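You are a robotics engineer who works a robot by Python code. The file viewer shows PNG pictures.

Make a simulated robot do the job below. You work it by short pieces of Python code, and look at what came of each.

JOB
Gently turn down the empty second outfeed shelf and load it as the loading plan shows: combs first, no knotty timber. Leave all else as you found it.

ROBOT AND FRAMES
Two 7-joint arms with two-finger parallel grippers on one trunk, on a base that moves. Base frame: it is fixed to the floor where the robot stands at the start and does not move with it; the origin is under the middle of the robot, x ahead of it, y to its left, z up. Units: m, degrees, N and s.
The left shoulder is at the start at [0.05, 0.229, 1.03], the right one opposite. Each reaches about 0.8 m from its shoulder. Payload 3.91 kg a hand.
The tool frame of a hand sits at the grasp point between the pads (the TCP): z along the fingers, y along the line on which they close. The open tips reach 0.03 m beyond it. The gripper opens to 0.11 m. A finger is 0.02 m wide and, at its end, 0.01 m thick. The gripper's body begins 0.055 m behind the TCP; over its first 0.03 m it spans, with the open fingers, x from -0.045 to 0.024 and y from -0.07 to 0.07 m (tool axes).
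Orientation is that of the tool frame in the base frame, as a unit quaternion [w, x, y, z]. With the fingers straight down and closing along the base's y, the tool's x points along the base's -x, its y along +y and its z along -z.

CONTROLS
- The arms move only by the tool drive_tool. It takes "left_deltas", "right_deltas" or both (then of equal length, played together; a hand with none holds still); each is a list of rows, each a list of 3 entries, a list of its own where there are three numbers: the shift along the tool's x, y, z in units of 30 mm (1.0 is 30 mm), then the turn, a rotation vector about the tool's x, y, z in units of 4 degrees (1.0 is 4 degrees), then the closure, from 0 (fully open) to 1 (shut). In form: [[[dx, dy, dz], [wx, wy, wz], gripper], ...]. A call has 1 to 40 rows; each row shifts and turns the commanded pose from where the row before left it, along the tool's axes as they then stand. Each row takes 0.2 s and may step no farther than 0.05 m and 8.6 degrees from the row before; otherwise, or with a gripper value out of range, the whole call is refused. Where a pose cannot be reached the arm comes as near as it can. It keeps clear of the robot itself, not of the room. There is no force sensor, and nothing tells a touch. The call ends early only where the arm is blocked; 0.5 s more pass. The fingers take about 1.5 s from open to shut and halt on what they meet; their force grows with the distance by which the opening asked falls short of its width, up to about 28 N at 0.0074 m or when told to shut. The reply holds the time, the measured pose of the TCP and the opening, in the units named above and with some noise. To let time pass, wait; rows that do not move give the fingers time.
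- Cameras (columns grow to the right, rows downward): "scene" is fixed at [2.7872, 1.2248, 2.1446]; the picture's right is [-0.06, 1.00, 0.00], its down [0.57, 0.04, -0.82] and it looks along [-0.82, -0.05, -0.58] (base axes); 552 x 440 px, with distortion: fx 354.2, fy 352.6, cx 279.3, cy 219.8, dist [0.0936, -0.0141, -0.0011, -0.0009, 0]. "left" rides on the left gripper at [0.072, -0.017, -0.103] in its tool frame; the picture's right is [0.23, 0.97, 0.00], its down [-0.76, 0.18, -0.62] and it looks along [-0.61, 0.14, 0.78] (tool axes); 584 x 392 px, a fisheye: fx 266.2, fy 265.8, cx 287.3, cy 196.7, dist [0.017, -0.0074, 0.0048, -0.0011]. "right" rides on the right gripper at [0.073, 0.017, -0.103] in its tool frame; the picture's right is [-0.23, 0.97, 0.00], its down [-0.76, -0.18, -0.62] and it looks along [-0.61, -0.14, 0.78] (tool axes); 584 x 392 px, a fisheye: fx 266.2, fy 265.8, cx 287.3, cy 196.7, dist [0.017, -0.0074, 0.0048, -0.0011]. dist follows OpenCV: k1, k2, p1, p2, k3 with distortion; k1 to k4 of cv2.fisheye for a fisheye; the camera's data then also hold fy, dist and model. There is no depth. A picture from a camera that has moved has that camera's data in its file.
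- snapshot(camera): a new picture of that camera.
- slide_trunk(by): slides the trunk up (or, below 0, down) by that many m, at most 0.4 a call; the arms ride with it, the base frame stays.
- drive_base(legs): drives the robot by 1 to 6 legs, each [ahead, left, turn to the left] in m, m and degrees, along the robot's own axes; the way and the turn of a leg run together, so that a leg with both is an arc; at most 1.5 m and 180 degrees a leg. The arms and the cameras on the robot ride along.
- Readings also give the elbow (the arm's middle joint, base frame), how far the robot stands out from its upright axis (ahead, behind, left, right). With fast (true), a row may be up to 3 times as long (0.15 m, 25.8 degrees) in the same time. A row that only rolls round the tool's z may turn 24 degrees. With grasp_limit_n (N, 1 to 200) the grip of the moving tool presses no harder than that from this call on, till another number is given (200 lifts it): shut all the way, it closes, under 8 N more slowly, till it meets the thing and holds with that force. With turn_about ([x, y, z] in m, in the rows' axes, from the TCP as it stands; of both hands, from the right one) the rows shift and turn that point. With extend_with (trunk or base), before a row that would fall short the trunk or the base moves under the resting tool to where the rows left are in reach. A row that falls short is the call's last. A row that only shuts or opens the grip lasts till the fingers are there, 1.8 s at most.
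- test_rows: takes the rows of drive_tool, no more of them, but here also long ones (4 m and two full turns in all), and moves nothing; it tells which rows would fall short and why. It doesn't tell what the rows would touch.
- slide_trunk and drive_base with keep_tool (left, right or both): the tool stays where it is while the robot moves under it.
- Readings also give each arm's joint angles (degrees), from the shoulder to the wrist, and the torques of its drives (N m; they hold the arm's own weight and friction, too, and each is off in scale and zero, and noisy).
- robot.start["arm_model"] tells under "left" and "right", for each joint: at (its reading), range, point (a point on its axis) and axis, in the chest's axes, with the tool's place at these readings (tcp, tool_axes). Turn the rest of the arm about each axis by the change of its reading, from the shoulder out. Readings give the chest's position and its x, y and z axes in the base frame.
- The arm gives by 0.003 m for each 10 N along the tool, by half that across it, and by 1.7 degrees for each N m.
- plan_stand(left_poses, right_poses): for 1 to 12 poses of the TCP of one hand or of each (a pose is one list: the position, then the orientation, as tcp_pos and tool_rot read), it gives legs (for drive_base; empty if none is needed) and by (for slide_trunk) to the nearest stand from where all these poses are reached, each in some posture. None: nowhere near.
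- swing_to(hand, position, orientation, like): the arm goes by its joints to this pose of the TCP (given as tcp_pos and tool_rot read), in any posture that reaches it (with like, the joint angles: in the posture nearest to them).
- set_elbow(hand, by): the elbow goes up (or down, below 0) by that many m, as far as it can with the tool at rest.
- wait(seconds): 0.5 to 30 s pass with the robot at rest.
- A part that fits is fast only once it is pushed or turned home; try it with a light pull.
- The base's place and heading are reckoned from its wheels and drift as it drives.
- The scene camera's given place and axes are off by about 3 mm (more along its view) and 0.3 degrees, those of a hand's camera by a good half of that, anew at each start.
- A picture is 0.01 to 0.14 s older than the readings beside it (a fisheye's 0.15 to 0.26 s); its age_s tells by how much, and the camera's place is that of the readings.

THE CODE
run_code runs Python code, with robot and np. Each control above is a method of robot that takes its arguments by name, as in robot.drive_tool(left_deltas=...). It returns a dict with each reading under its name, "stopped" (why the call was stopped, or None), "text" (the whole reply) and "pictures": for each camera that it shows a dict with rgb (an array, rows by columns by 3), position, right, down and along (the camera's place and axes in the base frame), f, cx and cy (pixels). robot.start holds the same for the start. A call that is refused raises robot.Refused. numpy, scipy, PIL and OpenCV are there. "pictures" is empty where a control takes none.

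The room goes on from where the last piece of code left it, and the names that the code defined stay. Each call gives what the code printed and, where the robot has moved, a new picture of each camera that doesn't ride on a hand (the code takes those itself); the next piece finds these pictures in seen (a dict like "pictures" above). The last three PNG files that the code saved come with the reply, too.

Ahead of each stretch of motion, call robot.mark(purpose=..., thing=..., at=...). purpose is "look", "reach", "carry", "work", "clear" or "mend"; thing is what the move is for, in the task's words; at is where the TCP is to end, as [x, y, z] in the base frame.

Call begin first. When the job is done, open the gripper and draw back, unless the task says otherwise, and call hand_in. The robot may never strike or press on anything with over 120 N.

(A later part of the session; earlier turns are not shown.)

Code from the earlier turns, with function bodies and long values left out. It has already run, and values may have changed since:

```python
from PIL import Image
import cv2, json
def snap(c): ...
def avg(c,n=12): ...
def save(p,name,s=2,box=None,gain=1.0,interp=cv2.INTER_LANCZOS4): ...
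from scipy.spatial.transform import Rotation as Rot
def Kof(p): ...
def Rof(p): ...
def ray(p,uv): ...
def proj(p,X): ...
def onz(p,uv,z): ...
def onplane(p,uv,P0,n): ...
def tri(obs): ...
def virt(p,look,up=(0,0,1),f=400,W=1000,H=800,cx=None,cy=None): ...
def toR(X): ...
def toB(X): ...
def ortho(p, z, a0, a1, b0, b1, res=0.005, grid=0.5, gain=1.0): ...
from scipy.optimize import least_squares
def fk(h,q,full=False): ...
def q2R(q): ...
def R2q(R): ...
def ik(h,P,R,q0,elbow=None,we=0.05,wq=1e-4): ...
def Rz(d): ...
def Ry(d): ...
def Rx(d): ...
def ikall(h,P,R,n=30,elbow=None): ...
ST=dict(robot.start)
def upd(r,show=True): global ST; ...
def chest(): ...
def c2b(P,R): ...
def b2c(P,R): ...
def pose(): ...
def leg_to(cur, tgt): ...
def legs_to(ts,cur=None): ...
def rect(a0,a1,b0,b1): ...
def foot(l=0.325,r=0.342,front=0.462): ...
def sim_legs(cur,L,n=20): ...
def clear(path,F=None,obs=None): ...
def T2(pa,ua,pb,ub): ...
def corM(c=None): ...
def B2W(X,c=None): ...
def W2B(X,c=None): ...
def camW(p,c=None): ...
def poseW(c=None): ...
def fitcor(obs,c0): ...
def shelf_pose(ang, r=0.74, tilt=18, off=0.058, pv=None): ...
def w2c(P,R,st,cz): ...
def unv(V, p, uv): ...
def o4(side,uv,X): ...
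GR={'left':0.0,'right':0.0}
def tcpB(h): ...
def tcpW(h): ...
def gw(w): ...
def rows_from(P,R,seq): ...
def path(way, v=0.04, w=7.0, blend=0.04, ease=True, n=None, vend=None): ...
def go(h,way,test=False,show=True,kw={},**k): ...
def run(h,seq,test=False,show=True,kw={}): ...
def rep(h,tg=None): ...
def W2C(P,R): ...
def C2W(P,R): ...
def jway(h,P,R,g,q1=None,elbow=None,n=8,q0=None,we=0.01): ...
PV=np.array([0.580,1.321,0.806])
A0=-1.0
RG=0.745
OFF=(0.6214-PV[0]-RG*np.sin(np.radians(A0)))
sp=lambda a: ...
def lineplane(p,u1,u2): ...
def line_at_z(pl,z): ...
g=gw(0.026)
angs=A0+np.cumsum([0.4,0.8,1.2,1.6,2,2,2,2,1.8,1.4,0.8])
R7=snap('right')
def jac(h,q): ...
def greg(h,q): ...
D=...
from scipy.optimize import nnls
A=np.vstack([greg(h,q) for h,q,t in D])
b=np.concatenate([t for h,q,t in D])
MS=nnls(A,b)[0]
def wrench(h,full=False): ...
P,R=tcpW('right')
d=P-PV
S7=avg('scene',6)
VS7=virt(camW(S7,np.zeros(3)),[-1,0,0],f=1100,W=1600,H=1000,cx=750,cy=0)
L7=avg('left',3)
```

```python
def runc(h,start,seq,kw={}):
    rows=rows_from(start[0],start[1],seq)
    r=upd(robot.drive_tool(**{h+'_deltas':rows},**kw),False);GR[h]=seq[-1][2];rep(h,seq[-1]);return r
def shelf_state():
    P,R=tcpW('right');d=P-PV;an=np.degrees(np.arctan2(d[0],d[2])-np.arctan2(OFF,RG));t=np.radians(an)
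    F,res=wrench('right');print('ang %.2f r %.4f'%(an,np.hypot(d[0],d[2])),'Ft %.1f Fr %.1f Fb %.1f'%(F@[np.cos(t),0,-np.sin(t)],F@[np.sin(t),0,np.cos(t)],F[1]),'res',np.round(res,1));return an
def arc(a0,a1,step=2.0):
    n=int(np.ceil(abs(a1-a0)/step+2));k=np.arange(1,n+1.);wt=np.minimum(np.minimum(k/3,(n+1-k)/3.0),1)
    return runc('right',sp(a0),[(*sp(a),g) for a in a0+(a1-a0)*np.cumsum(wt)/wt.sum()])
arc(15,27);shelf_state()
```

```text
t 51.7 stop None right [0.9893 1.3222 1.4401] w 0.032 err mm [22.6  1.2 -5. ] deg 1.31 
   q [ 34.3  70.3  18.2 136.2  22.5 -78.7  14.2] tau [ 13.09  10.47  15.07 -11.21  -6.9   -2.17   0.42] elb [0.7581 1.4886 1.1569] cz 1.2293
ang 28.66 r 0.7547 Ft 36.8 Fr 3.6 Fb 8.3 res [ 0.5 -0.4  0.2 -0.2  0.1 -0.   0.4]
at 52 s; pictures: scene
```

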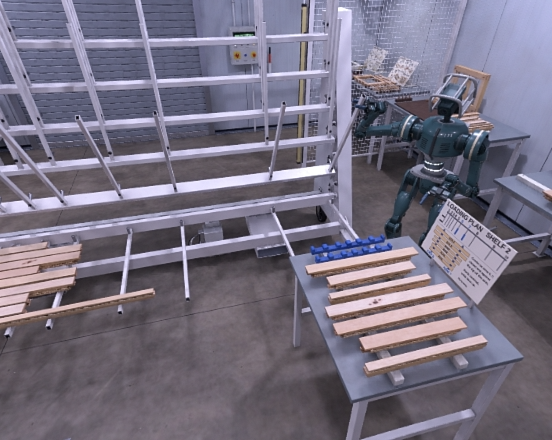

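```python
RR,RL=0.660,0.778
spR=lambda a,r=None:shelf_pose(a,r=RR if r is None else r,off=OFF,pv=PV,tilt=18)
spL=lambda a:shelf_pose(a,r=RL,off=OFF,pv=PV,tilt=-18)
def evalst(st,cz,aj=24,verbose=False):
    out=[]
    for h,f,angs,q,el in(('right',spR,[3,15,30,45,60,75,88],[60,60,0,90,50,-60,0],[0.1,-0.45,-0.2]),('left',spL,[aj,35,45,60,75,88],[90,0,-20,60,0,-50,0],[0.15,0.4,-0.2])):
        for a in angs:
            P,R=w2c(*f(a),st,cz);q,e,an,pts=ik(h,P,R,np.array(q,float),elbow=np.array(el),we=0.01)
            t=np.radians(a);F=Rz(st[2]).T@np.array([np.cos(t),0,-np.sin(t)])*35
            tau=greg(h,q)@MS-jac(h,q)[:3].T@F
            out.append((h,a,np.round(q).tolist(),round(e,3),np.round(pts[3],2).tolist(),np.round(tau).tolist()))
    if verbose: [print('  ',o) for o in out]
    return out
for st,cz in[((1.06,1.79,-90),1.16),((1.05,1.80,-80),1.16),((1.08,1.80,-85),1.17)]:
    print(st,cz);evalst(st,cz,verbose=True)
```

```text
(1.06, 1.79, -90) 1.16
   ('right', 3, [72.0, 56.0, -6.0, 111.0, 44.0, -62.0, 20.0], np.float64(0.0), [0.22, -0.49, -0.03], [9.0, 13.0, 11.0, -12.0, -6.0, -2.0, 0.0])
   ('right', 15, [78.0, 47.0, -23.0, 124.0, 28.0, -72.0, 25.0], np.float64(0.0), [0.27, -0.45, -0.03], [13.0, 13.0, 14.0, -10.0, -6.0, -2.0, 0.0])
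   ('right', 30, [76.0, 27.0, -42.0, 130.0, 3.0, -84.0, 20.0], np.float64(0.0), [0.33, -0.36, -0.06], [17.0, 10.0, 17.0, -4.0, -7.0, -2.0, 0.0])
   ('right', 45, [60.0, 8.0, -58.0, 124.0, -24.0, -82.0, 7.0], np.float64(0.0), [0.32, -0.26, -0.15], [20.0, 3.0, 18.0, 5.0, -7.0, -0.0, 0.0])
   ('right', 60, [43.0, -1.0, -70.0, 107.0, -45.0, -71.0, 4.0], np.float64(0.0), [0.27, -0.21, -0.22], [22.0, -6.0, 16.0, 13.0, -7.0, -0.0, 0.0])
   ('right', 75, [33.0, -6.0, -78.0, 82.0, -62.0, -61.0, 12.0], np.float64(0.0), [0.22, -0.18, -0.26], [22.0, -14.0, 11.0, 16.0, -6.0, -1.0, 0.0])
   ('right', 88, [28.0, -15.0, -83.0, 47.0, -78.0, -56.0, 29.0], np.float64(0.0), [0.19, -0.13, -0.26], [22.0, -19.0, 5.0, 15.0, -5.0, -4.0, 0.0])
   ('left', 24, [120.0, -22.0, -33.0, 57.0, 16.0, -101.0, 65.0], np.float64(0.0), [0.29, 0.1, 0.16], [15.0, -10.0, 2.0, 6.0, 2.0, 7.0, -0.0])
   ('left', 35, [99.0, 0.0, -35.0, 99.0, 24.0, -111.0, 78.0], np.float64(0.0), [0.35, 0.22, 0.06], [19.0, -12.0, 3.0, 3.0, 1.0, 7.0, -0.0])
   ('left', 45, [79.0, 20.0, -30.0, 124.0, 30.0, -106.0, 87.0], np.float64(0.0), [0.34, 0.32, -0.04], [21.0, -10.0, 4.0, 3.0, -0.0, 7.0, -0.0])
   ('left', 60, [24.0, 36.0, -3.0, 141.0, 30.0, -71.0, 84.0], np.float64(0.0), [0.17, 0.41, -0.22], [20.0, -0.0, 5.0, 12.0, 0.0, 7.0, -0.0])
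   ('left', 75, [-16.0, 40.0, 2.0, 123.0, 32.0, -16.0, 84.0], np.float64(0.0), [0.0, 0.43, -0.23], [19.0, 6.0, 10.0, 20.0, 0.0, 7.0, -0.0])
   ('left', 88, [-8.0, 43.0, -25.0, 88.0, 40.0, 25.0, 86.0], np.float64(0.0), [0.04, 0.43, -0.23], [20.0, 8.0, 14.0, 17.0, -0.0, 7.0, -0.0])
(1.05, 1.8, -80) 1.16
   ('right', 3, [63.0, 63.0, 9.0, 115.0, 45.0, -69.0, 18.0], np.float64(0.0), [0.18, -0.51, -0.04], [9.0, 12.0, 11.0, -11.0, -6.0, -1.0, 0.0])
   ('right', 15, [73.0, 54.0, -12.0, 128.0, 30.0, -79.0, 22.0], np.float64(0.0), [0.23, -0.48, -0.04], [13.0, 12.0, 14.0, -10.0, -7.0, -2.0, 0.0])
   ('right', 30, [73.0, 35.0, -36.0, 135.0, 4.0, -90.0, 17.0], np.float64(0.0), [0.31, -0.4, -0.06], [17.0, 10.0, 16.0, -4.0, -7.0, -1.0, 0.0])
   ('right', 45, [59.0, 16.0, -55.0, 129.0, -25.0, -88.0, 6.0], np.float64(0.0), [0.31, -0.3, -0.15], [21.0, 4.0, 17.0, 5.0, -7.0, -0.0, 0.0])
   ('right', 60, [43.0, 7.0, -67.0, 112.0, -46.0, -76.0, 4.0], np.float64(0.0), [0.27, -0.25, -0.22], [23.0, -4.0, 15.0, 12.0, -7.0, -0.0, 0.0])
   ('right', 75, [34.0, 1.0, -75.0, 86.0, -60.0, -67.0, 12.0], np.float64(0.0), [0.23, -0.22, -0.26], [24.0, -10.0, 12.0, 15.0, -7.0, -1.0, 0.0])
   ('right', 88, [29.0, -7.0, -80.0, 54.0, -73.0, -62.0, 26.0], np.float64(0.0), [0.2, -0.17, -0.26], [24.0, -15.0, 6.0, 14.0, -6.0, -3.0, 0.0])
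   ('left', 24, [131.0, -22.0, -49.0, 46.0, 41.0, -86.0, 72.0], np.float64(0.0), [0.25, 0.1, 0.19], [16.0, -8.0, 6.0, 8.0, 1.0, 7.0, -0.0])
   ('left', 35, [102.0, -3.0, -41.0, 92.0, 31.0, -99.0, 81.0], np.float64(0.0), [0.35, 0.2, 0.08], [20.0, -12.0, 5.0, 5.0, 0.0, 7.0, -0.0])
   ('left', 45, [80.0, 14.0, -36.0, 116.0, 31.0, -95.0, 86.0], np.float64(0.0), [0.35, 0.29, -0.03], [23.0, -12.0, 6.0, 6.0, -0.0, 7.0, -0.0])
   ('left', 60, [37.0, 34.0, -21.0, 130.0, 31.0, -64.0, 86.0], np.float64(0.0), [0.22, 0.4, -0.2], [23.0, -5.0, 8.0, 13.0, 0.0, 7.0, -0.0])
   ('left', 75, [6.0, 43.0, -19.0, 114.0, 31.0, -15.0, 87.0], np.float64(0.0), [0.09, 0.43, -0.23], [23.0, 1.0, 12.0, 20.0, 0.0, 7.0, -0.0])
   ('left', 88, [11.0, 39.0, -42.0, 79.0, 34.0, 24.0, 93.0], np.float64(0.0), [0.11, 0.41, -0.24], [24.0, 3.0, 14.0, 17.0, 0.0, 7.0, -0.0])
(1.08, 1.8, -85) 1.17
   ('right', 3, [62.0, 61.0, 6.0, 111.0, 47.0, -62.0, 15.0], np.float64(0.0), [0.19, -0.5, -0.05], [9.0, 12.0, 11.0, -12.0, -6.0, -1.0, 0.0])
   ('right', 15, [69.0, 53.0, -11.0, 126.0, 31.0, -71.0, 21.0], np.float64(0.0), [0.23, -0.47, -0.05], [12.0, 12.0, 14.0, -10.0, -6.0, -2.0, 0.0])
   ('right', 30, [70.0, 35.0, -35.0, 135.0, 5.0, -83.0, 17.0], np.float64(0.0), [0.3, -0.4, -0.08], [17.0, 10.0, 17.0, -4.0, -7.0, -1.0, 0.0])
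   ('right', 45, [56.0, 17.0, -54.0, 130.0, -23.0, -82.0, 7.0], np.float64(0.0), [0.31, -0.3, -0.16], [20.0, 4.0, 18.0, 5.0, -7.0, -0.0, 0.0])
   ('right', 60, [41.0, 8.0, -68.0, 113.0, -45.0, -72.0, 5.0], np.float64(0.0), [0.26, -0.25, -0.23], [22.0, -4.0, 16.0, 12.0, -7.0, -0.0, 0.0])
   ('right', 75, [32.0, 2.0, -76.0, 87.0, -62.0, -63.0, 13.0], np.float64(0.0), [0.22, -0.22, -0.26], [23.0, -11.0, 12.0, 15.0, -7.0, -2.0, 0.0])
   ('right', 88, [28.0, -7.0, -81.0, 53.0, -76.0, -59.0, 29.0], np.float64(0.0), [0.2, -0.17, -0.27], [23.0, -16.0, 6.0, 15.0, -6.0, -4.0, 0.0])
   ('left', 24, [130.0, -22.0, -51.0, 46.0, 39.0, -89.0, 75.0], np.float64(0.0), [0.26, 0.1, 0.19], [16.0, -8.0, 6.0, 7.0, 1.0, 7.0, -0.0])
   ('left', 35, [101.0, -3.0, -42.0, 94.0, 27.0, -103.0, 83.0], np.float64(0.0), [0.35, 0.2, 0.07], [20.0, -12.0, 5.0, 5.0, 0.0, 7.0, -0.0])
   ('left', 45, [79.0, 14.0, -37.0, 119.0, 27.0, -100.0, 88.0], np.float64(0.0), [0.35, 0.29, -0.04], [22.0, -11.0, 5.0, 5.0, -0.0, 7.0, -0.0])
   ('left', 60, [33.0, 35.0, -20.0, 135.0, 24.0, -67.0, 91.0], np.float64(0.0), [0.2, 0.4, -0.21], [22.0, -4.0, 7.0, 13.0, -0.0, 7.0, -0.0])
   ('left', 75, [-3.0, 41.0, -14.0, 118.0, 16.0, -16.0, 98.0], np.float64(0.0), [0.06, 0.43, -0.24], [21.0, 2.0, 11.0, 20.0, -0.0, 7.0, -0.0])
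   ('left', 88, [1.0, 36.0, -31.0, 83.0, 31.0, 22.0, 91.0], np.float64(0.0), [0.07, 0.4, -0.26], [22.0, 4.0, 12.0, 19.0, 0.0, 8.0, -0.0])
at 52 s; pictures: none, as the robot has not moved
```

```python
FL=np.diag([-1.,-1,1])
def spL(a,tilt=4,r=None):
    P,R=shelf_pose(a,r=RL if r is None else r,off=OFF,pv=PV,tilt=tilt);return P,R@FL
def evalst(st,cz,aj=22,verbose=False):
    out=[]
    for h,f,angs,q,el in(('right',spR,[3,15,30,45,60,75,88],[60,60,0,90,50,-60,0],[0.1,-0.45,-0.2]),('left',spL,[aj,35,45,60,75,88],[90,0,-20,60,0,-50,-100],[0.15,0.4,-0.2])):
        for a in angs:
            P,R=w2c(*f(a),st,cz);q,e,an,pts=ik(h,P,R,np.array(q,float),elbow=np.array(el),we=0.01)
            t=np.radians(a);F=Rz(st[2]).T@np.array([np.cos(t),0,-np.sin(t)])*35
            tau=greg(h,q)@MS-jac(h,q)[:3].T@F
            out.append((h,a,np.round(q).astype(int).tolist(),float(round(e,3)),np.round(pts[3],2).tolist(),np.round(tau).astype(int).tolist()))
    if verbose: [print('  ',o) for o in out]
    return out
for st,cz in[((1.03,1.80,-80),1.15),((1.0,1.80,-72),1.15)]:
    print(st,cz);evalst(st,cz,verbose=True)
print(poseW())
```

```text
(1.03, 1.8, -80) 1.15
   ('right', 3, [70, 63, 2, 115, 43, -71, 20], 0.0, [0.19, -0.5, -0.03], [9, 12, 11, -12, -6, -2, 0])
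   ('right', 15, [79, 52, -19, 127, 28, -81, 24], 0.0, [0.25, -0.47, -0.02], [13, 12, 14, -10, -7, -2, 0])
   ('right', 30, [77, 31, -40, 133, 2, -92, 18], 0.0, [0.32, -0.38, -0.04], [18, 10, 17, -3, -7, -1, 0])
   ('right', 45, [62, 12, -56, 126, -25, -89, 6], 0.0, [0.33, -0.28, -0.14], [21, 4, 17, 5, -7, 0, 0])
   ('right', 60, [45, 3, -67, 109, -45, -77, 3], 0.0, [0.28, -0.23, -0.21], [23, -4, 15, 12, -7, 0, 0])
   ('right', 75, [35, -2, -75, 83, -60, -68, 11], 0.0, [0.23, -0.2, -0.25], [24, -11, 11, 15, -7, -1, 0])
   ('right', 88, [30, -11, -80, 51, -72, -62, 25], 0.0, [0.21, -0.15, -0.26], [24, -16, 6, 15, -6, -3, 0])
   ('left', 22, [130, -22, -59, 53, 25, -83, -98], 0.0, [0.26, 0.09, 0.19], [16, -9, 6, 7, 0, 7, 0])
   ('left', 35, [96, -4, -46, 99, 5, -98, -98], 0.0, [0.35, 0.19, 0.05], [20, -13, 3, 6, 0, 7, 0])
   ('left', 45, [75, 11, -41, 120, 2, -95, -93], 0.0, [0.35, 0.27, -0.06], [23, -12, 3, 7, 0, 7, 0])
   ('left', 60, [36, 33, -30, 133, -5, -67, -76], 0.0, [0.22, 0.39, -0.2], [23, -5, 7, 14, -2, 7, 0])
   ('left', 75, [7, 40, -27, 118, -36, -33, -33], 0.0, [0.1, 0.42, -0.24], [23, 1, 11, 20, -4, 4, 0])
   ('left', 88, [16, 41, -56, 86, -83, -41, 38], 0.0, [0.13, 0.42, -0.23], [24, 3, 15, 15, -4, -5, 0])
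(1.0, 1.8, -72) 1.15
   ('right', 3, [67, 67, 10, 120, 42, -79, 21], 0.0, [0.17, -0.52, -0.03], [9, 11, 11, -11, -6, -2, 0])
   ('right', 15, [80, 55, -15, 132, 27, -90, 23], 0.0, [0.23, -0.48, -0.01], [13, 12, 13, -9, -7, -2, 0])
   ('right', 30, [78, 33, -39, 136, 0, -100, 15], 0.0, [0.31, -0.39, -0.04], [18, 10, 16, -3, -7, -1, 0])
   ('right', 45, [62, 15, -55, 127, -28, -95, 4], 0.0, [0.32, -0.29, -0.13], [21, 4, 16, 6, -7, 0, 0])
   ('right', 60, [46, 6, -66, 109, -47, -83, 3], 0.0, [0.28, -0.24, -0.21], [23, -3, 15, 12, -7, 0, 0])
   ('right', 75, [36, 0, -73, 83, -59, -73, 11], 0.0, [0.24, -0.21, -0.25], [25, -9, 11, 14, -7, -1, 0])
   ('right', 88, [32, -9, -78, 51, -69, -67, 25], 0.0, [0.21, -0.16, -0.26], [26, -14, 5, 14, -6, -3, 0])
   ('left', 22, [133, -22, -62, 54, 33, -77, -95], 0.0, [0.25, 0.09, 0.2], [16, -9, 7, 7, 0, 7, 0])
   ('left', 35, [97, -5, -47, 97, 10, -91, -96], 0.0, [0.35, 0.19, 0.05], [21, -14, 5, 7, 0, 7, 0])
   ('left', 45, [75, 9, -42, 116, 6, -87, -92], 0.0, [0.35, 0.26, -0.06], [24, -13, 4, 8, 0, 7, 0])
   ('left', 60, [41, 29, -35, 126, 0, -60, -77], 0.0, [0.24, 0.37, -0.2], [25, -7, 8, 15, -2, 7, 0])
   ('left', 75, [14, 34, -30, 110, -26, -25, -45], 0.0, [0.13, 0.39, -0.25], [25, -2, 10, 21, -2, 5, 0])
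   ('left', 88, [5, 12, -13, 78, -7, 10, -72], 0.0, [0.09, 0.29, -0.3], [26, -1, 5, 23, 0, 7, 0])
(1.1231210058538859, 1.888322604070336, -54.97131773133936)
at 52 s; pictures: none, as the robot has not moved
```

```python
robot.mark(purpose='mend',thing='second outfeed shelf (too heavy for one hand: make room for the other)',at=W2B(spR(3)[0]).tolist())
arc(27,3,step=2.4);shelf_state()
g2=gw(0.036)
n=8;k=np.arange(1,n+1.);wt=np.minimum(np.minimum(k/3,(n+1-k)/3.0),1)
runc('right',sp(3),[(*spR(3,r),g2) for r in RG+(RR-RG)*np.cumsum(wt)/wt.sum()])
shelf_state()
R8=snap('right');save(R8,'a.png',2)
```

```text
t 54.7 stop None right [0.6818 1.319  1.5477] w 0.0304 err mm [ 8.5 -2.   0.6] deg 0.79 
   q [ 46.7  75.5  51.9  95.3  49.9 -76.2 -13.9] tau [ 4.3   9.75  2.72 -1.06 -1.84  2.19  0.26] elb [0.7405 1.4963 1.1946] cz 1.2299
ang 3.64 r 0.7487 Ft 12.2 Fr -5.8 Fb 4.0 res [ 0.3 -0.7  0.3  0.1  0.   0.   0.3]
t 56.6 stop None right [0.6827 1.3196 1.4679] w 0.0393 err mm [13.9 -1.4  5.7] deg 0.89 
   q [ 44.1  59.5  65.  105.8  46.4 -82.5 -24.6] tau [ 3.74  8.68  4.19 -1.41 -3.15  0.98  0.16] elb [0.7959 1.4745 1.1344] cz 1.2282
ang 4.65 r 0.6698 Ft 16.7 Fr 7.6 Fb -0.8 res [-0.4 -0.3  0.   0.5 -0.   0.   0.2]
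at 57 s; pictures: scene, a.png
```

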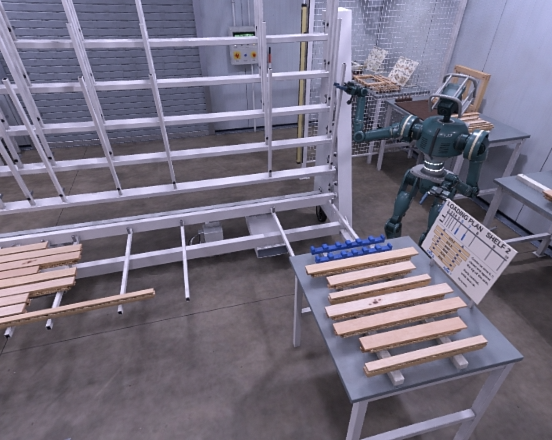

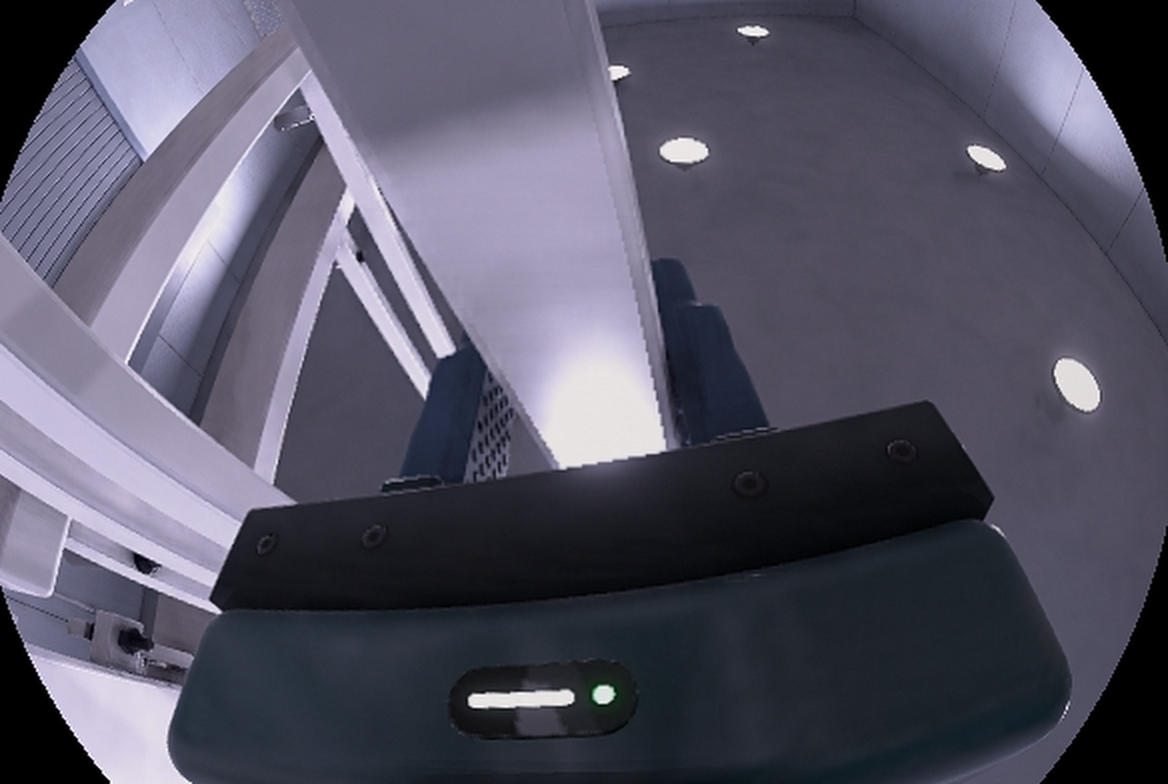

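```python
robot.mark(purpose='work',thing='second outfeed shelf',at=W2B(spR(19)[0]).tolist())
g=gw(0.023)
def eased(a0,a1,step):
    n=int(np.ceil(abs(a1-a0)/step+2));k=np.arange(1,n+1.);wt=np.minimum(np.minimum(k/3,(n+1-k)/3.0),1);return a0+(a1-a0)*np.cumsum(wt)/wt.sum()
runc('right',spR(3),[(*spR(a),g) for a in eased(3,19,2.0)])
def shelf_state(h='right'):
    P,R=tcpW(h);d=P-PV;r=np.hypot(d[0],d[2]);an=np.degrees(np.arctan2(d[0],d[2])-np.arcsin(OFF/r));t=np.radians(an)
    F,res=wrench(h);print(h,'ang %.2f r %.4f'%(an,np.sqrt(r*r-OFF**2)),'Ft %.1f Fr %.1f Fb %.1f'%(F@[np.cos(t),0,-np.sin(t)],F@[np.sin(t),0,np.cos(t)],F[1]),'res',np.round(res,1));return an
shelf_state()
```

```text
t 59.1 stop None right [0.8701 1.3225 1.4132] w 0.0299 err mm [23.8  1.5  0.9] deg 1.75 
   q [ 32.7  43.7  50.2 134.2  33.9 -80.3 -19.6] tau [10.67 10.91 12.49 -5.34 -6.4   2.23  0.6 ] elb [0.8458 1.4823 1.0592] cz 1.2302
right ang 20.90 r 0.6708 Ft 34.6 Fr 3.0 Fb 5.6 res [ 0.6 -0.6  0.  -0.   0.  -0.   0.6]
at 59 s; pictures: scene
```

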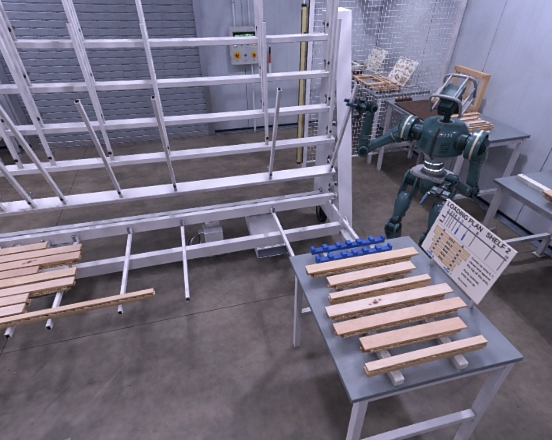

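```python
robot.mark(purpose='reach',thing='second outfeed shelf (left hand joins)',at=W2B(spL(21)[0]).tolist())
L=legs_to([(1.075,1.81,-77)],poseW());print(L)
r=upd(robot.drive_base(legs=L,keep_tool='right'),False);print(r['stopped'],poseW());rep('right',spR(19));shelf_state();rep('left')
R9=avg('right',3);L9=avg('left',3);save(R9,'a.png',2)
save(virt(camW(L9),[0,-1,-0.3],f=450,W=1500,H=900),'b.png',1)
```

```text
[[0.0517177942942492, -0.07571575483579347, -22.028682268660646]]
stopped in leg 1: the robot was blocked (the scanner: something stands in the base's way); the commanded pose is now the measured one (1.0931045875762209, 1.8298704472771068, -70.90670805616104)
t 64.1 stop stopped in leg 1: the robot was blocked (the scanner: something stands in the base's way); the commanded pose is now the measured one right [0.9002 1.323  1.3968] w 0.0302 err mm [ 53.9   2.  -15.5] deg 4.20 
   q [ 42.3  39.1  10.7 142.2  16.8 -80.9   0. ] tau [15.26  9.61 16.96 -4.62 -7.63  0.35  0.75] elb [0.7594 1.4815 1.0672] cz 1.2292
right ang 23.81 r 0.6698 Ft 39.3 Fr 1.9 Fb 0.9 res [ 1.  -0.7  0.3 -0.2  0.1 -0.1  0.7]
t 64.1 stop stopped in leg 1: the robot was blocked (the scanner: something stands in the base's way); the commanded pose is now the measured one left [1.3876 1.4863 0.9639] w 0.1101  
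   q [ -6.7   8.4 -12.7 135.    1.2 -74.9   6.8] tau [ 5.2  -0.31  1.02  6.29 -0.05  0.82 -0.01] elb [1.353  1.8878 0.9238] cz 1.2292
at 64 s; pictures: scene, a.png, b.png
```

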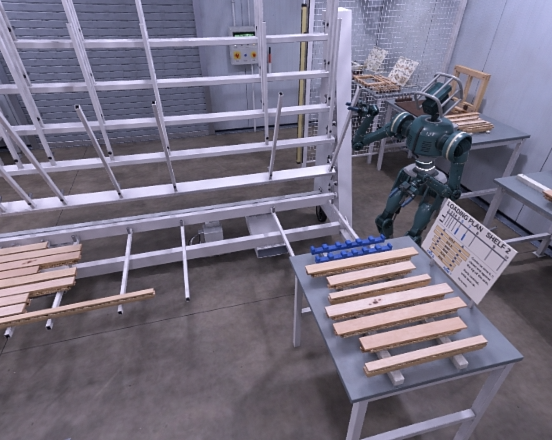

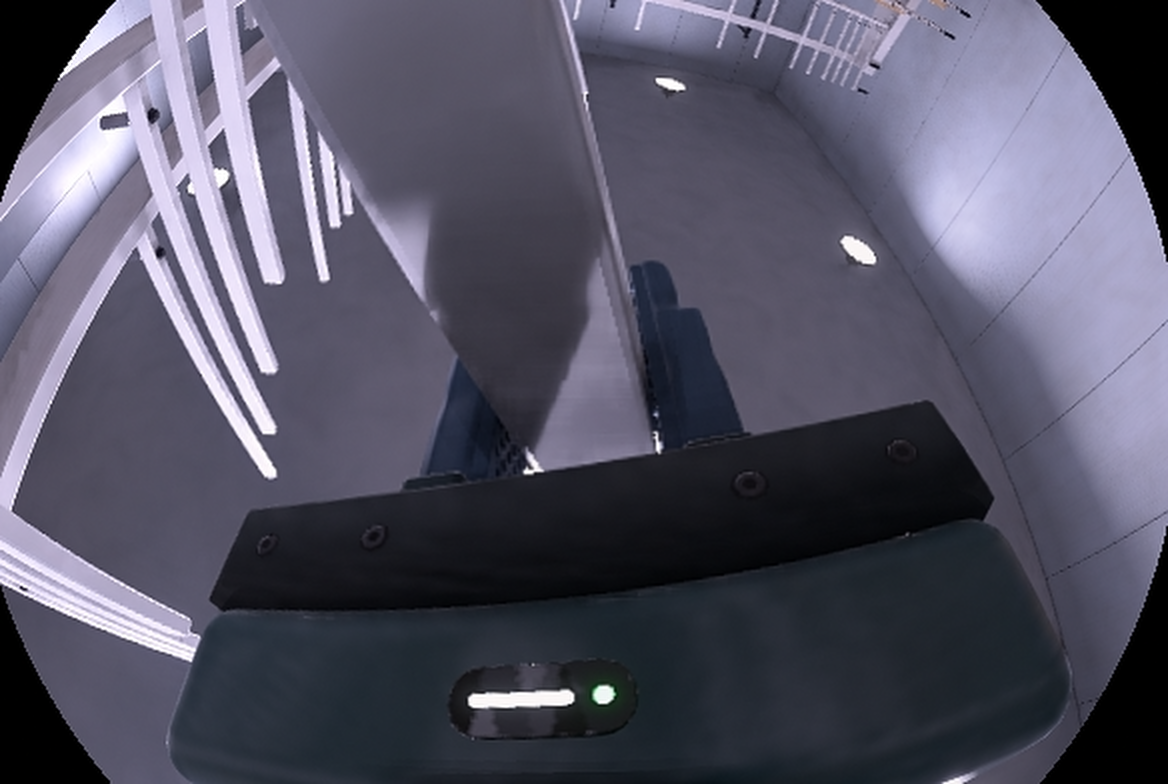

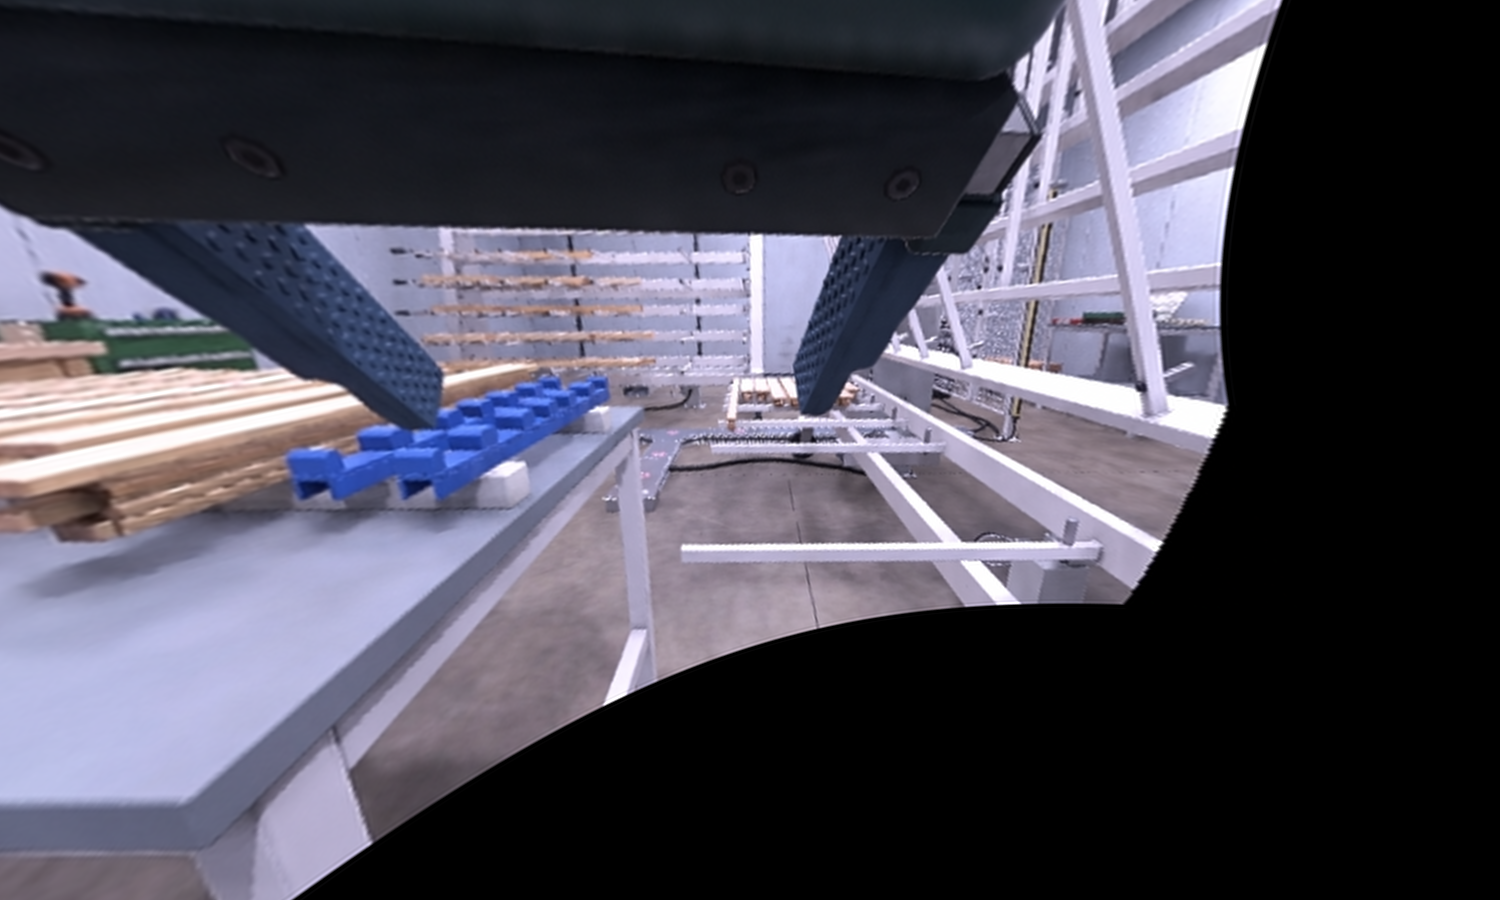

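```python
TH=shelf_state()
Pl,Rl=spL(TH);Ppl=Pl-0.075*Rl[:,2]
WAY=jway('left',Ppl,Rl,gw(0.06),q1=[110,5,-60,70,20,-90,-100],elbow=np.array([0.25,0.3,0.15]))
print(np.array([w[0] for w in WAY]))
r=go('left',WAY,test=True)
P0,R0_=tcpW('left')
seq=path([(P0,R0_,0)]+WAY,v=0.08,w=14,ease=False)
full=seq+[((Ppl+Pl)/2,Rl,0.5),(Pl,Rl,0.5)]
nR=len(full)
angs=np.linspace(TH,88,17)[1:]
PR,RRr=tcpW('right')
rl=rows_from(P0,R0_,full+[(*spL(a),0.5) for a in angs])
rr=rows_from(*spR(TH-2.8,0.67),[(*spR(TH-2.8,0.67),g)]*nR+[(*spR(a-2.8,0.67),g) for a in angs])
print(len(rl),nR,robot.test_rows(left_deltas=rl,right_deltas=rr)['text'])
```

```text
right ang 23.81 r 0.6698 Ft 39.3 Fr 1.9 Fb 0.9 res [ 1.  -0.7  0.3 -0.2  0.1 -0.1  0.7]
ik [152. -22. -90.  71.  57. -71. -63.] 0.0117 2.97
[[1.3116 1.396  1.0469]
 [1.226  1.3459 1.1453]
 [1.1383 1.3342 1.2341]
 [1.0597 1.3466 1.2987]
 [1.0006 1.3643 1.3404]
 [0.9657 1.3755 1.3742]
 [0.9529 1.3821 1.4201]
 [0.9418 1.3958 1.491 ]]
31 rows: left hand would fall short: row 28, 29, 30 (row 28: the arm would meet the robot's body; short by 0.019 m and 7.0 degrees; no clear posture reaches the last pose from here; it does with the base -0.071 m ahead and -0.071 to the left; it does with the tool turned by [-11.0, -5.0, -27.0] degrees about the base axes; with extend_with the robot looks for a place from which the rows are in reach)
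33 17 left hand would fall short: row 14, 15, 16, 17, 18 (row 14: the arm would meet the robot's body; short by 0.012 m and 5.0 degrees; another posture of the arm reaches the last pose; with extend_with the robot looks for a place from which the rows are in reach)
right hand would fall short: row 19, 20, 21 (row 19: joint 4 at its end (1 is at the shoulder); short by 0.036 m and 3.0 degrees; another posture of the arm reaches the last pose; with extend_with the robot looks for a place from which the rows are in reach)
at 64 s; pictures: scene
```

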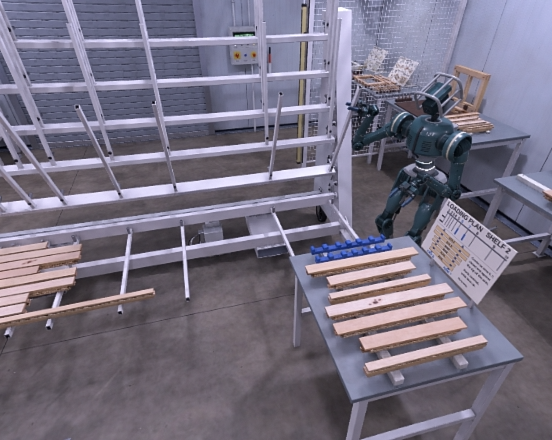

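```python
def spL2(a,roll=0,tilt=4,r=None):
    P,R=spL(a,tilt,r);t=np.radians(a);er=np.array([np.sin(t),0,np.cos(t)])
    return P,Rot.from_rotvec(er*np.radians(-roll)).as_matrix()@R
P,R=spL2(TH,20);print('wrist',P-0.19*R[:,2],spL(TH)[0]-0.19*spL(TH)[1][:,2])
def trial(roll,tilt,dz_at,dz,roll_end=0,a_roll=(30,50),verbose=False,db=0):
    Pl,Rl=spL2(TH,roll,tilt);Ppl=Pl-0.06*Rl[:,2]
    q0=np.array(ST['left_joint angles']);q,e,a,pts=ik('left',*W2C(Ppl,Rl),[100,5,-50,70,20,-70,-100],elbow=np.array([0.3,0.3,0.05]),we=0.01)
    P0,R0_=tcpW('left')
    sl=[(*C2W(*fk('left',q0+(q-q0)*s)),0.5) for s in np.linspace(0,1,9)[1:-1]]+[(Ppl,Rl,0.5),(Pl,Rl,0.5)]
    sr=[(*spR(TH-2.8,0.67),g)]*len(sl);lab=['app']*(len(sl)-1)+['grasp'];up=np.zeros(3)
    done=False
    for a in [26,28,31,34,37,41,45,50,55,60,66,72,78,83,88]:
        ro=np.interp(a,a_roll,[roll,roll_end]);sag=np.interp(a,[23.8,28,88],[2.8,1.5,2.0])
        P,R=spL2(a-np.interp(a,[23.8,28,88],[0,1.2,2]),ro,tilt);p,r=spR(a-sag,0.67)
        sl.append((P+up,R,.5));sr.append((p+up,r,g));lab.append(a)
        if a>=dz_at and not done:
            done=True;up=np.array([0,-db,-dz]);sl.append((P+up,R,.5));sr.append((p+up,r,g));lab.append('trunk')
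    t=robot.test_rows(left_deltas=rows_from(P0,R0_,sl),right_deltas=rows_from(*spR(TH-2.8,0.67),sr))['text']
    print((roll,tilt,dz_at,dz,db),np.round(q),round(e,3),'\n  ',t)
    if verbose: print(list(enumerate(lab,1)))
trial(20,4,26,-0.07,verbose=True)
trial(25,4,26,-0.07)
trial(20,-8,26,-0.07)
trial(20,4,26,-0.05,db=0.03)
```

```text
wrist [0.9978 1.4991 1.4575] [0.9385 1.5105 1.4837]
(20, 4, 26, -0.07, 0) [112. -20. -66.  82.  13. -71. -83.] 0.0 
   left hand would fall short: row 9, 11 (row 9: the arm would meet the robot's body; short by 0.011 m and 0.0 degrees; another posture of the arm reaches the last pose; with extend_with the robot looks for a place from which the rows are in reach)
[(1, 'app'), (2, 'app'), (3, 'app'), (4, 'app'), (5, 'app'), (6, 'app'), (7, 'app'), (8, 'app'), (9, 'grasp'), (10, 26), (11, 'trunk'), (12, 28), (13, 31), (14, 34), (15, 37), (16, 41), (17, 45), (18, 50), (19, 55), (20, 60), (21, 66), (22, 72), (23, 78), (24, 83), (25, 88)]
(25, 4, 26, -0.07, 0) [110. -16. -66.  85.  12. -65. -82.] 0.0 
   every row is in reach
(20, -8, 26, -0.07, 0) [116. -18. -60.  79.  31. -69. -94.] 0.0 
   every row is in reach
(20, 4, 26, -0.05, 0.03) [112. -20. -66.  82.  13. -71. -83.] 0.0 
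   left hand would fall short: row 9, 11 (row 9: the arm would meet the robot's body; short by 0.011 m and 0.0 degrees; another posture of the arm reaches the last pose; with extend_with the robot looks for a place from which the rows are in reach)
at 64 s; pictures: scene
```

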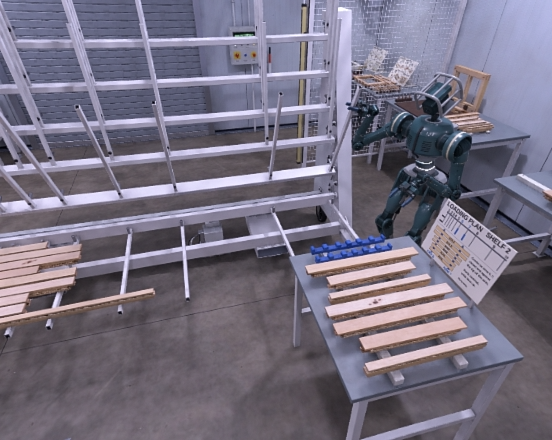

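```python
trial(24,-2,26,-0.07)
ROLL,TILT=24,-2
Pl,Rl=spL2(TH,ROLL,TILT);Ppl=Pl-0.065*Rl[:,2]
WAY=jway('left',Ppl,Rl,gw(0.07),q1=[110,-15,-60,80,15,-65,-85],elbow=np.array([0.3,0.3,0.05]))
print(np.array([w[0] for w in WAY]))
def polar(P):
    d=np.array(P)-PV;r=np.hypot(d[0],d[2]);return round(float(r),3),round(float(np.degrees(np.arctan2(d[0],d[2])-np.arcsin(OFF/r))),1)
W2=[]
for i,w in enumerate(WAY):
    p=w[0].copy();d=p-PV;r=np.hypot(d[0],d[2])
    if r<0.782 and i<len(WAY)-1: p[[0,2]]=PV[[0,2]]+d[[0,2]]*0.782/r
    if 3<=i<len(WAY)-1: p[1]=max(p[1],[1.33,1.35,1.37,1.378][i-3])
    W2.append((p,w[1],w[2]));print(p,polar(p))
r=go('left',W2,test=True)
```

```text
(24, -2, 26, -0.07, 0) [112. -16. -63.  84.  22. -65. -88.] 0.0 
   every row is in reach
ik [114. -15. -65.  85.  23. -66. -86.] 0.0 0.0
[[1.345  1.412  1.027 ]
 [1.2955 1.3568 1.1052]
 [1.2391 1.3235 1.1888]
 [1.1787 1.3115 1.2692]
 [1.118  1.3169 1.34  ]
 [1.0609 1.3335 1.3986]
 [1.0105 1.3559 1.4462]
 [0.969  1.3803 1.4872]]
[1.345 1.412 1.027] (0.796, 70.0)
[1.3015 1.3568 1.1077] (0.782, 63.3)
[1.2562 1.3235 1.1987] (0.782, 55.9)
[1.1985 1.33   1.2845] (0.782, 48.3)
[1.135  1.35   1.3569] (0.782, 41.2)
[1.0727 1.37   1.4132] (0.782, 35.1)
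[1.0164 1.378  1.4549] (0.782, 29.9)
[0.969  1.3803 1.4872] (0.784, 25.7)
28 rows: every row is in reach
at 64 s; pictures: scene
```

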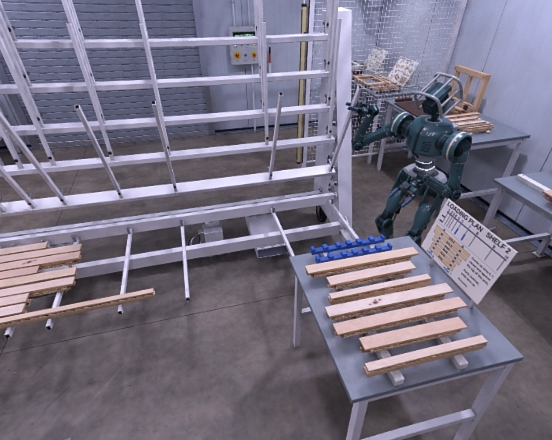

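```python
def both(rl,rr,kw={}):
    r=upd(robot.drive_tool(left_deltas=rl,right_deltas=rr,**kw),False);GR['left']=rl[-1][2];GR['right']=rr[-1][2];return r
def hold(n,gv): return [[[0,0,0],[0,0,0],float(gv)] for i in range(n)]
robot.mark(purpose='reach',thing='second outfeed shelf (left hand joins)',at=W2B(Pl).tolist())
P0,R0_=tcpW('left');seq=path([(P0,R0_,0)]+W2)
both(rows_from(P0,R0_,seq),hold(len(seq),g));rep('left',seq[-1]);rep('right');shelf_state()
CL=(seq[-1][0],seq[-1][1])
L10=avg('left',3)
def overlay(p,segs,s=2,col=(255,0,0)):
    im=cv2.resize(np.clip(np.asarray(p['rgb']),0,255).astype(np.uint8),None,fx=s,fy=s,interpolation=cv2.INTER_CUBIC)
    for A,B in segs:
        X=np.linspace(A,B,40);c=(X-p['position'])@Rof(p);uv=(proj(p,X)+0.5)*s-0.5
        ok=c[:,2]/np.linalg.norm(c,axis=1)>0.3
        for i in range(39):
            if ok[i] and ok[i+1]: cv2.line(im,tuple(np.round(uv[i]*16).astype(int).tolist()),tuple(np.round(uv[i+1]*16).astype(int).tolist()),col,1,cv2.LINE_AA,4)
    return im
def box(c,R,h):
    c=np.array(c,float);S=[]
    for k in range(3):
        i,j=[m for m in range(3) if m!=k]
        for si in(-1,1):
            for sj in(-1,1):
                m=c+si*h[i]*R[:,i]+sj*h[j]*R[:,j];S.append((m-h[k]*R[:,k],m+h[k]*R[:,k]))
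    return S
def tube(a,b=1.325):
    t=np.radians(a);er=np.array([np.sin(t),0,np.cos(t)]);et=np.array([np.cos(t),0,-np.sin(t)])
    return box(np.array([PV[0],b,PV[2]])+OFF*et+er*0.415,np.array([er,[0,1,0],et]).T,[0.40,0.01,0.015])
Image.fromarray(overlay(camW(L10),tube(shelf_state()))).save('a.png')
```

```text
t 71.5 stop None left [0.9582 1.38   1.4873] w 0.0701 err mm [-10.8  -0.3   0.1] deg 0.15 
   q [113.3 -17.  -64.   83.   21.9 -65.8 -87.1] tau [11.1   3.13  6.67 -1.33 -0.81  0.5  -0.05] elb [1.3036 1.5748 1.3537] cz 1.2295
t 71.5 stop None right [0.8967 1.3223 1.3997] w 0.0302  
   q [ 42.5  39.1  10.7 142.1  16.8 -81.    0.1] tau [14.49  8.88 15.85 -4.   -7.18  0.3   0.6 ] elb [0.7555 1.4765 1.0644] cz 1.2295
right ang 23.44 r 0.6707 Ft 36.6 Fr 2.5 Fb -0.3 res [ 0.8 -1.   0.2 -0.1  0.  -0.1  0.6]
right ang 23.44 r 0.6707 Ft 36.6 Fr 2.5 Fb -0.3 res [ 0.8 -1.   0.2 -0.1  0.  -0.1  0.6]
at 71 s; pictures: scene, a.png
```

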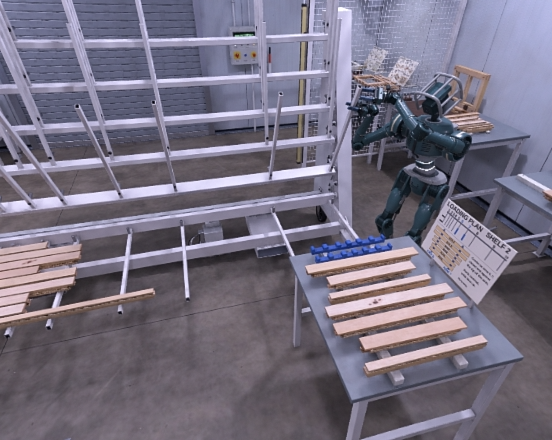

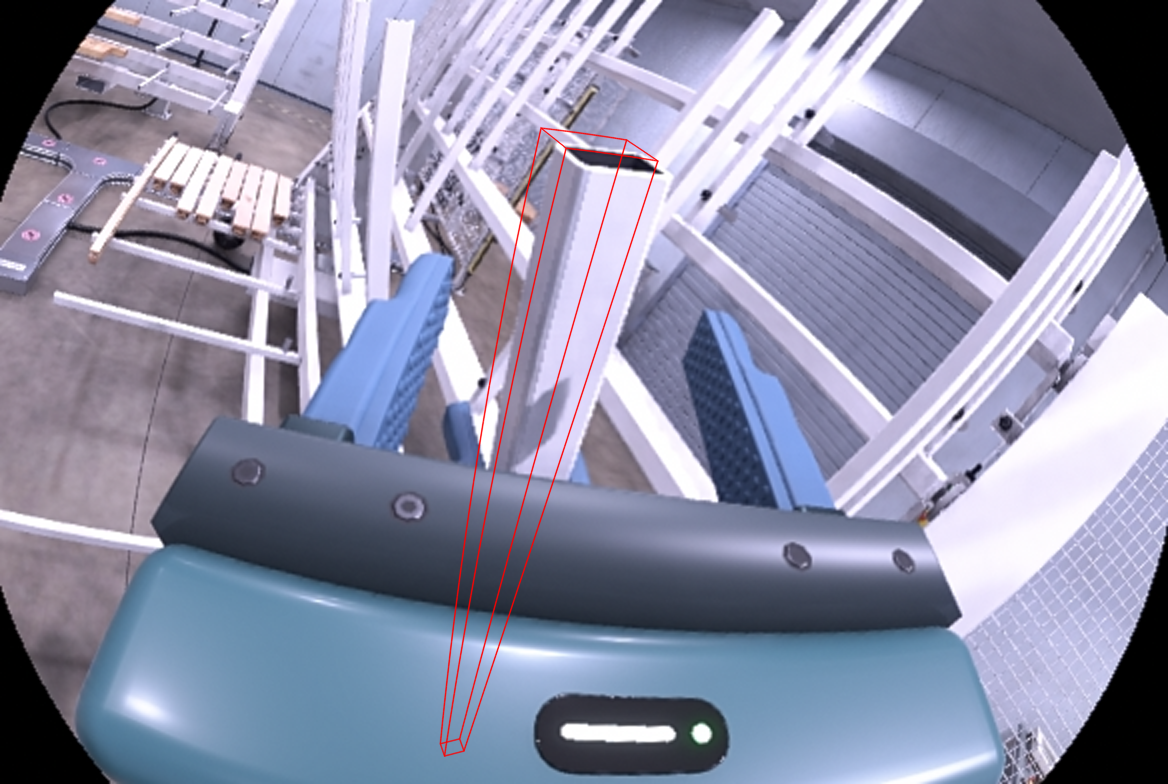

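```python
pw=camW(L10)
def tipc(x):
    a,b,r=x;t=np.radians(a);er=np.array([np.sin(t),0,np.cos(t)]);et=np.array([np.cos(t),0,-np.sin(t)]);c=np.array([PV[0],b,PV[2]])+OFF*et+er*r;eb=np.array([0,1.,0])
    return np.array([c+0.015*et+0.01*eb,c-0.015*et+0.01*eb,c+0.015*et-0.01*eb,c-0.015*et-0.01*eb])
uv=np.array([(581,168),(668,175),(562,146),(636,151)])/2-0.25
s=least_squares(lambda x:(proj(pw,tipc(x))-uv).ravel(),[23.4,1.325,0.815]);print(s.x,s.fun)
```

```text
[22.707   1.3182  0.8078] [ 1.4261 -1.7199 -0.6545  0.8204 -1.5809 -1.0273  0.5069  2.2562]
at 71 s; pictures: none, as the robot has not moved
```

```python
def fingers(h):
    P,R=tcpW(h);w=ST[h+'_grip_width'];S=[]
    for s in(-1,1): S+=box(P+s*(w/2+0.005)*R[:,1]+0.01*R[:,2],R,[0.01,0.005,0.02])
    return S
im=overlay(pw,fingers('right')+fingers('left')+tube(22.7,1.318),s=4)
Image.fromarray(im[150:1150,600:1800]).save('a.png')
print(ST['text'])
```

```text
clock: 71.5
left_tcp_pos: [0.4553, 1.575, 1.4873]
left_tool_rot: [0.65, 0.519, -0.406, 0.377]
left_grip_width: 0.0701
left_joint angles: [113.3, -17.0, -64.0, 83.0, 21.9, -65.8, -87.1]
left_joint torques: [11.1, 3.13, 6.67, -1.33, -0.81, 0.5, -0.05]
left_elbow: [0.7391, 1.8519, 1.3537]
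right_tcp_pos: [0.4107, 1.5034, 1.3997]
right_tool_rot: [-0.557, -0.223, -0.56, 0.572]
right_grip_width: 0.0302
right_joint angles: [42.5, 39.1, 10.7, 142.1, 16.8, -81.0, 0.1]
right_joint torques: [14.49, 8.88, 15.85, -4.0, -7.18, 0.3, 0.6]
right_elbow: [0.2347, 1.6162, 1.0644]
left joints allow a turn about the tool's z of: [120.0, -270.0]
right joints allow a turn about the tool's z of: [240.0, -220.0]
trunk travel left (down, up): [-0.45, 0.053]
robot x, y, heading: [0.4636, 2.0453, -55.9]
stands out: [0.456, 0.295, 0.298, 0.495]
chest position: [0.4702, 2.0447, 1.2295]
chest axes: [[0.5586, -0.8294, -0.003], [0.8294, 0.5586, -0.0059], [0.0066, 0.0008, 1.0]]
at 71 s; pictures: a.png
```

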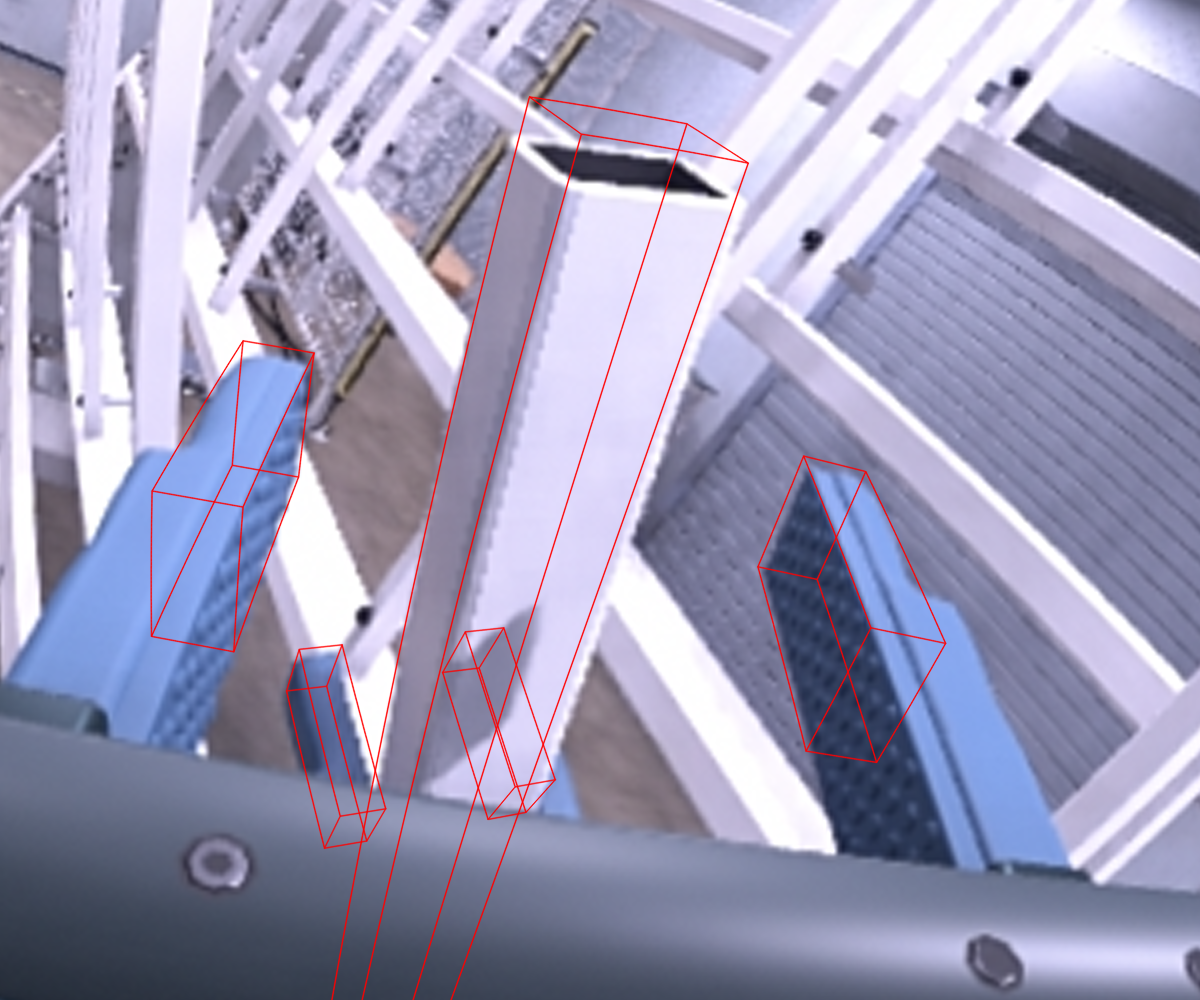

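```python
RL=0.772
Pl,Rl=spL2(23.0,ROLL,TILT);Pl=Pl+[0,-0.003,0]
P0,R0_=tcpW('left');seq=path([(P0,R0_,gw(0.07)),(Pl,Rl,gw(0.06))],v=0.022)
both(rows_from(P0,R0_,seq),hold(len(seq),g));rep('left',seq[-1]);shelf_state()
L11=snap('left');Image.fromarray(overlay(camW(L11),tube(23.1))).save('a.png')
```

```text
t 73.5 stop None left [0.9335 1.3231 1.4949] w 0.0598 err mm [ 1.8  5.1 -0.5] deg 0.41 
   q [117.5 -22.9 -68.5  63.9  25.2 -52.3 -87.9] tau [10.78  5.09  5.94 -0.82 -0.85  0.52 -0.01] elb [1.2703 1.5832 1.3653] cz 1.2305
right ang 23.44 r 0.6707 Ft 36.1 Fr 2.1 Fb -0.1 res [ 0.8 -0.8  0.6 -0.2  0.1 -0.1  0.6]
at 73 s; pictures: scene, a.png
```

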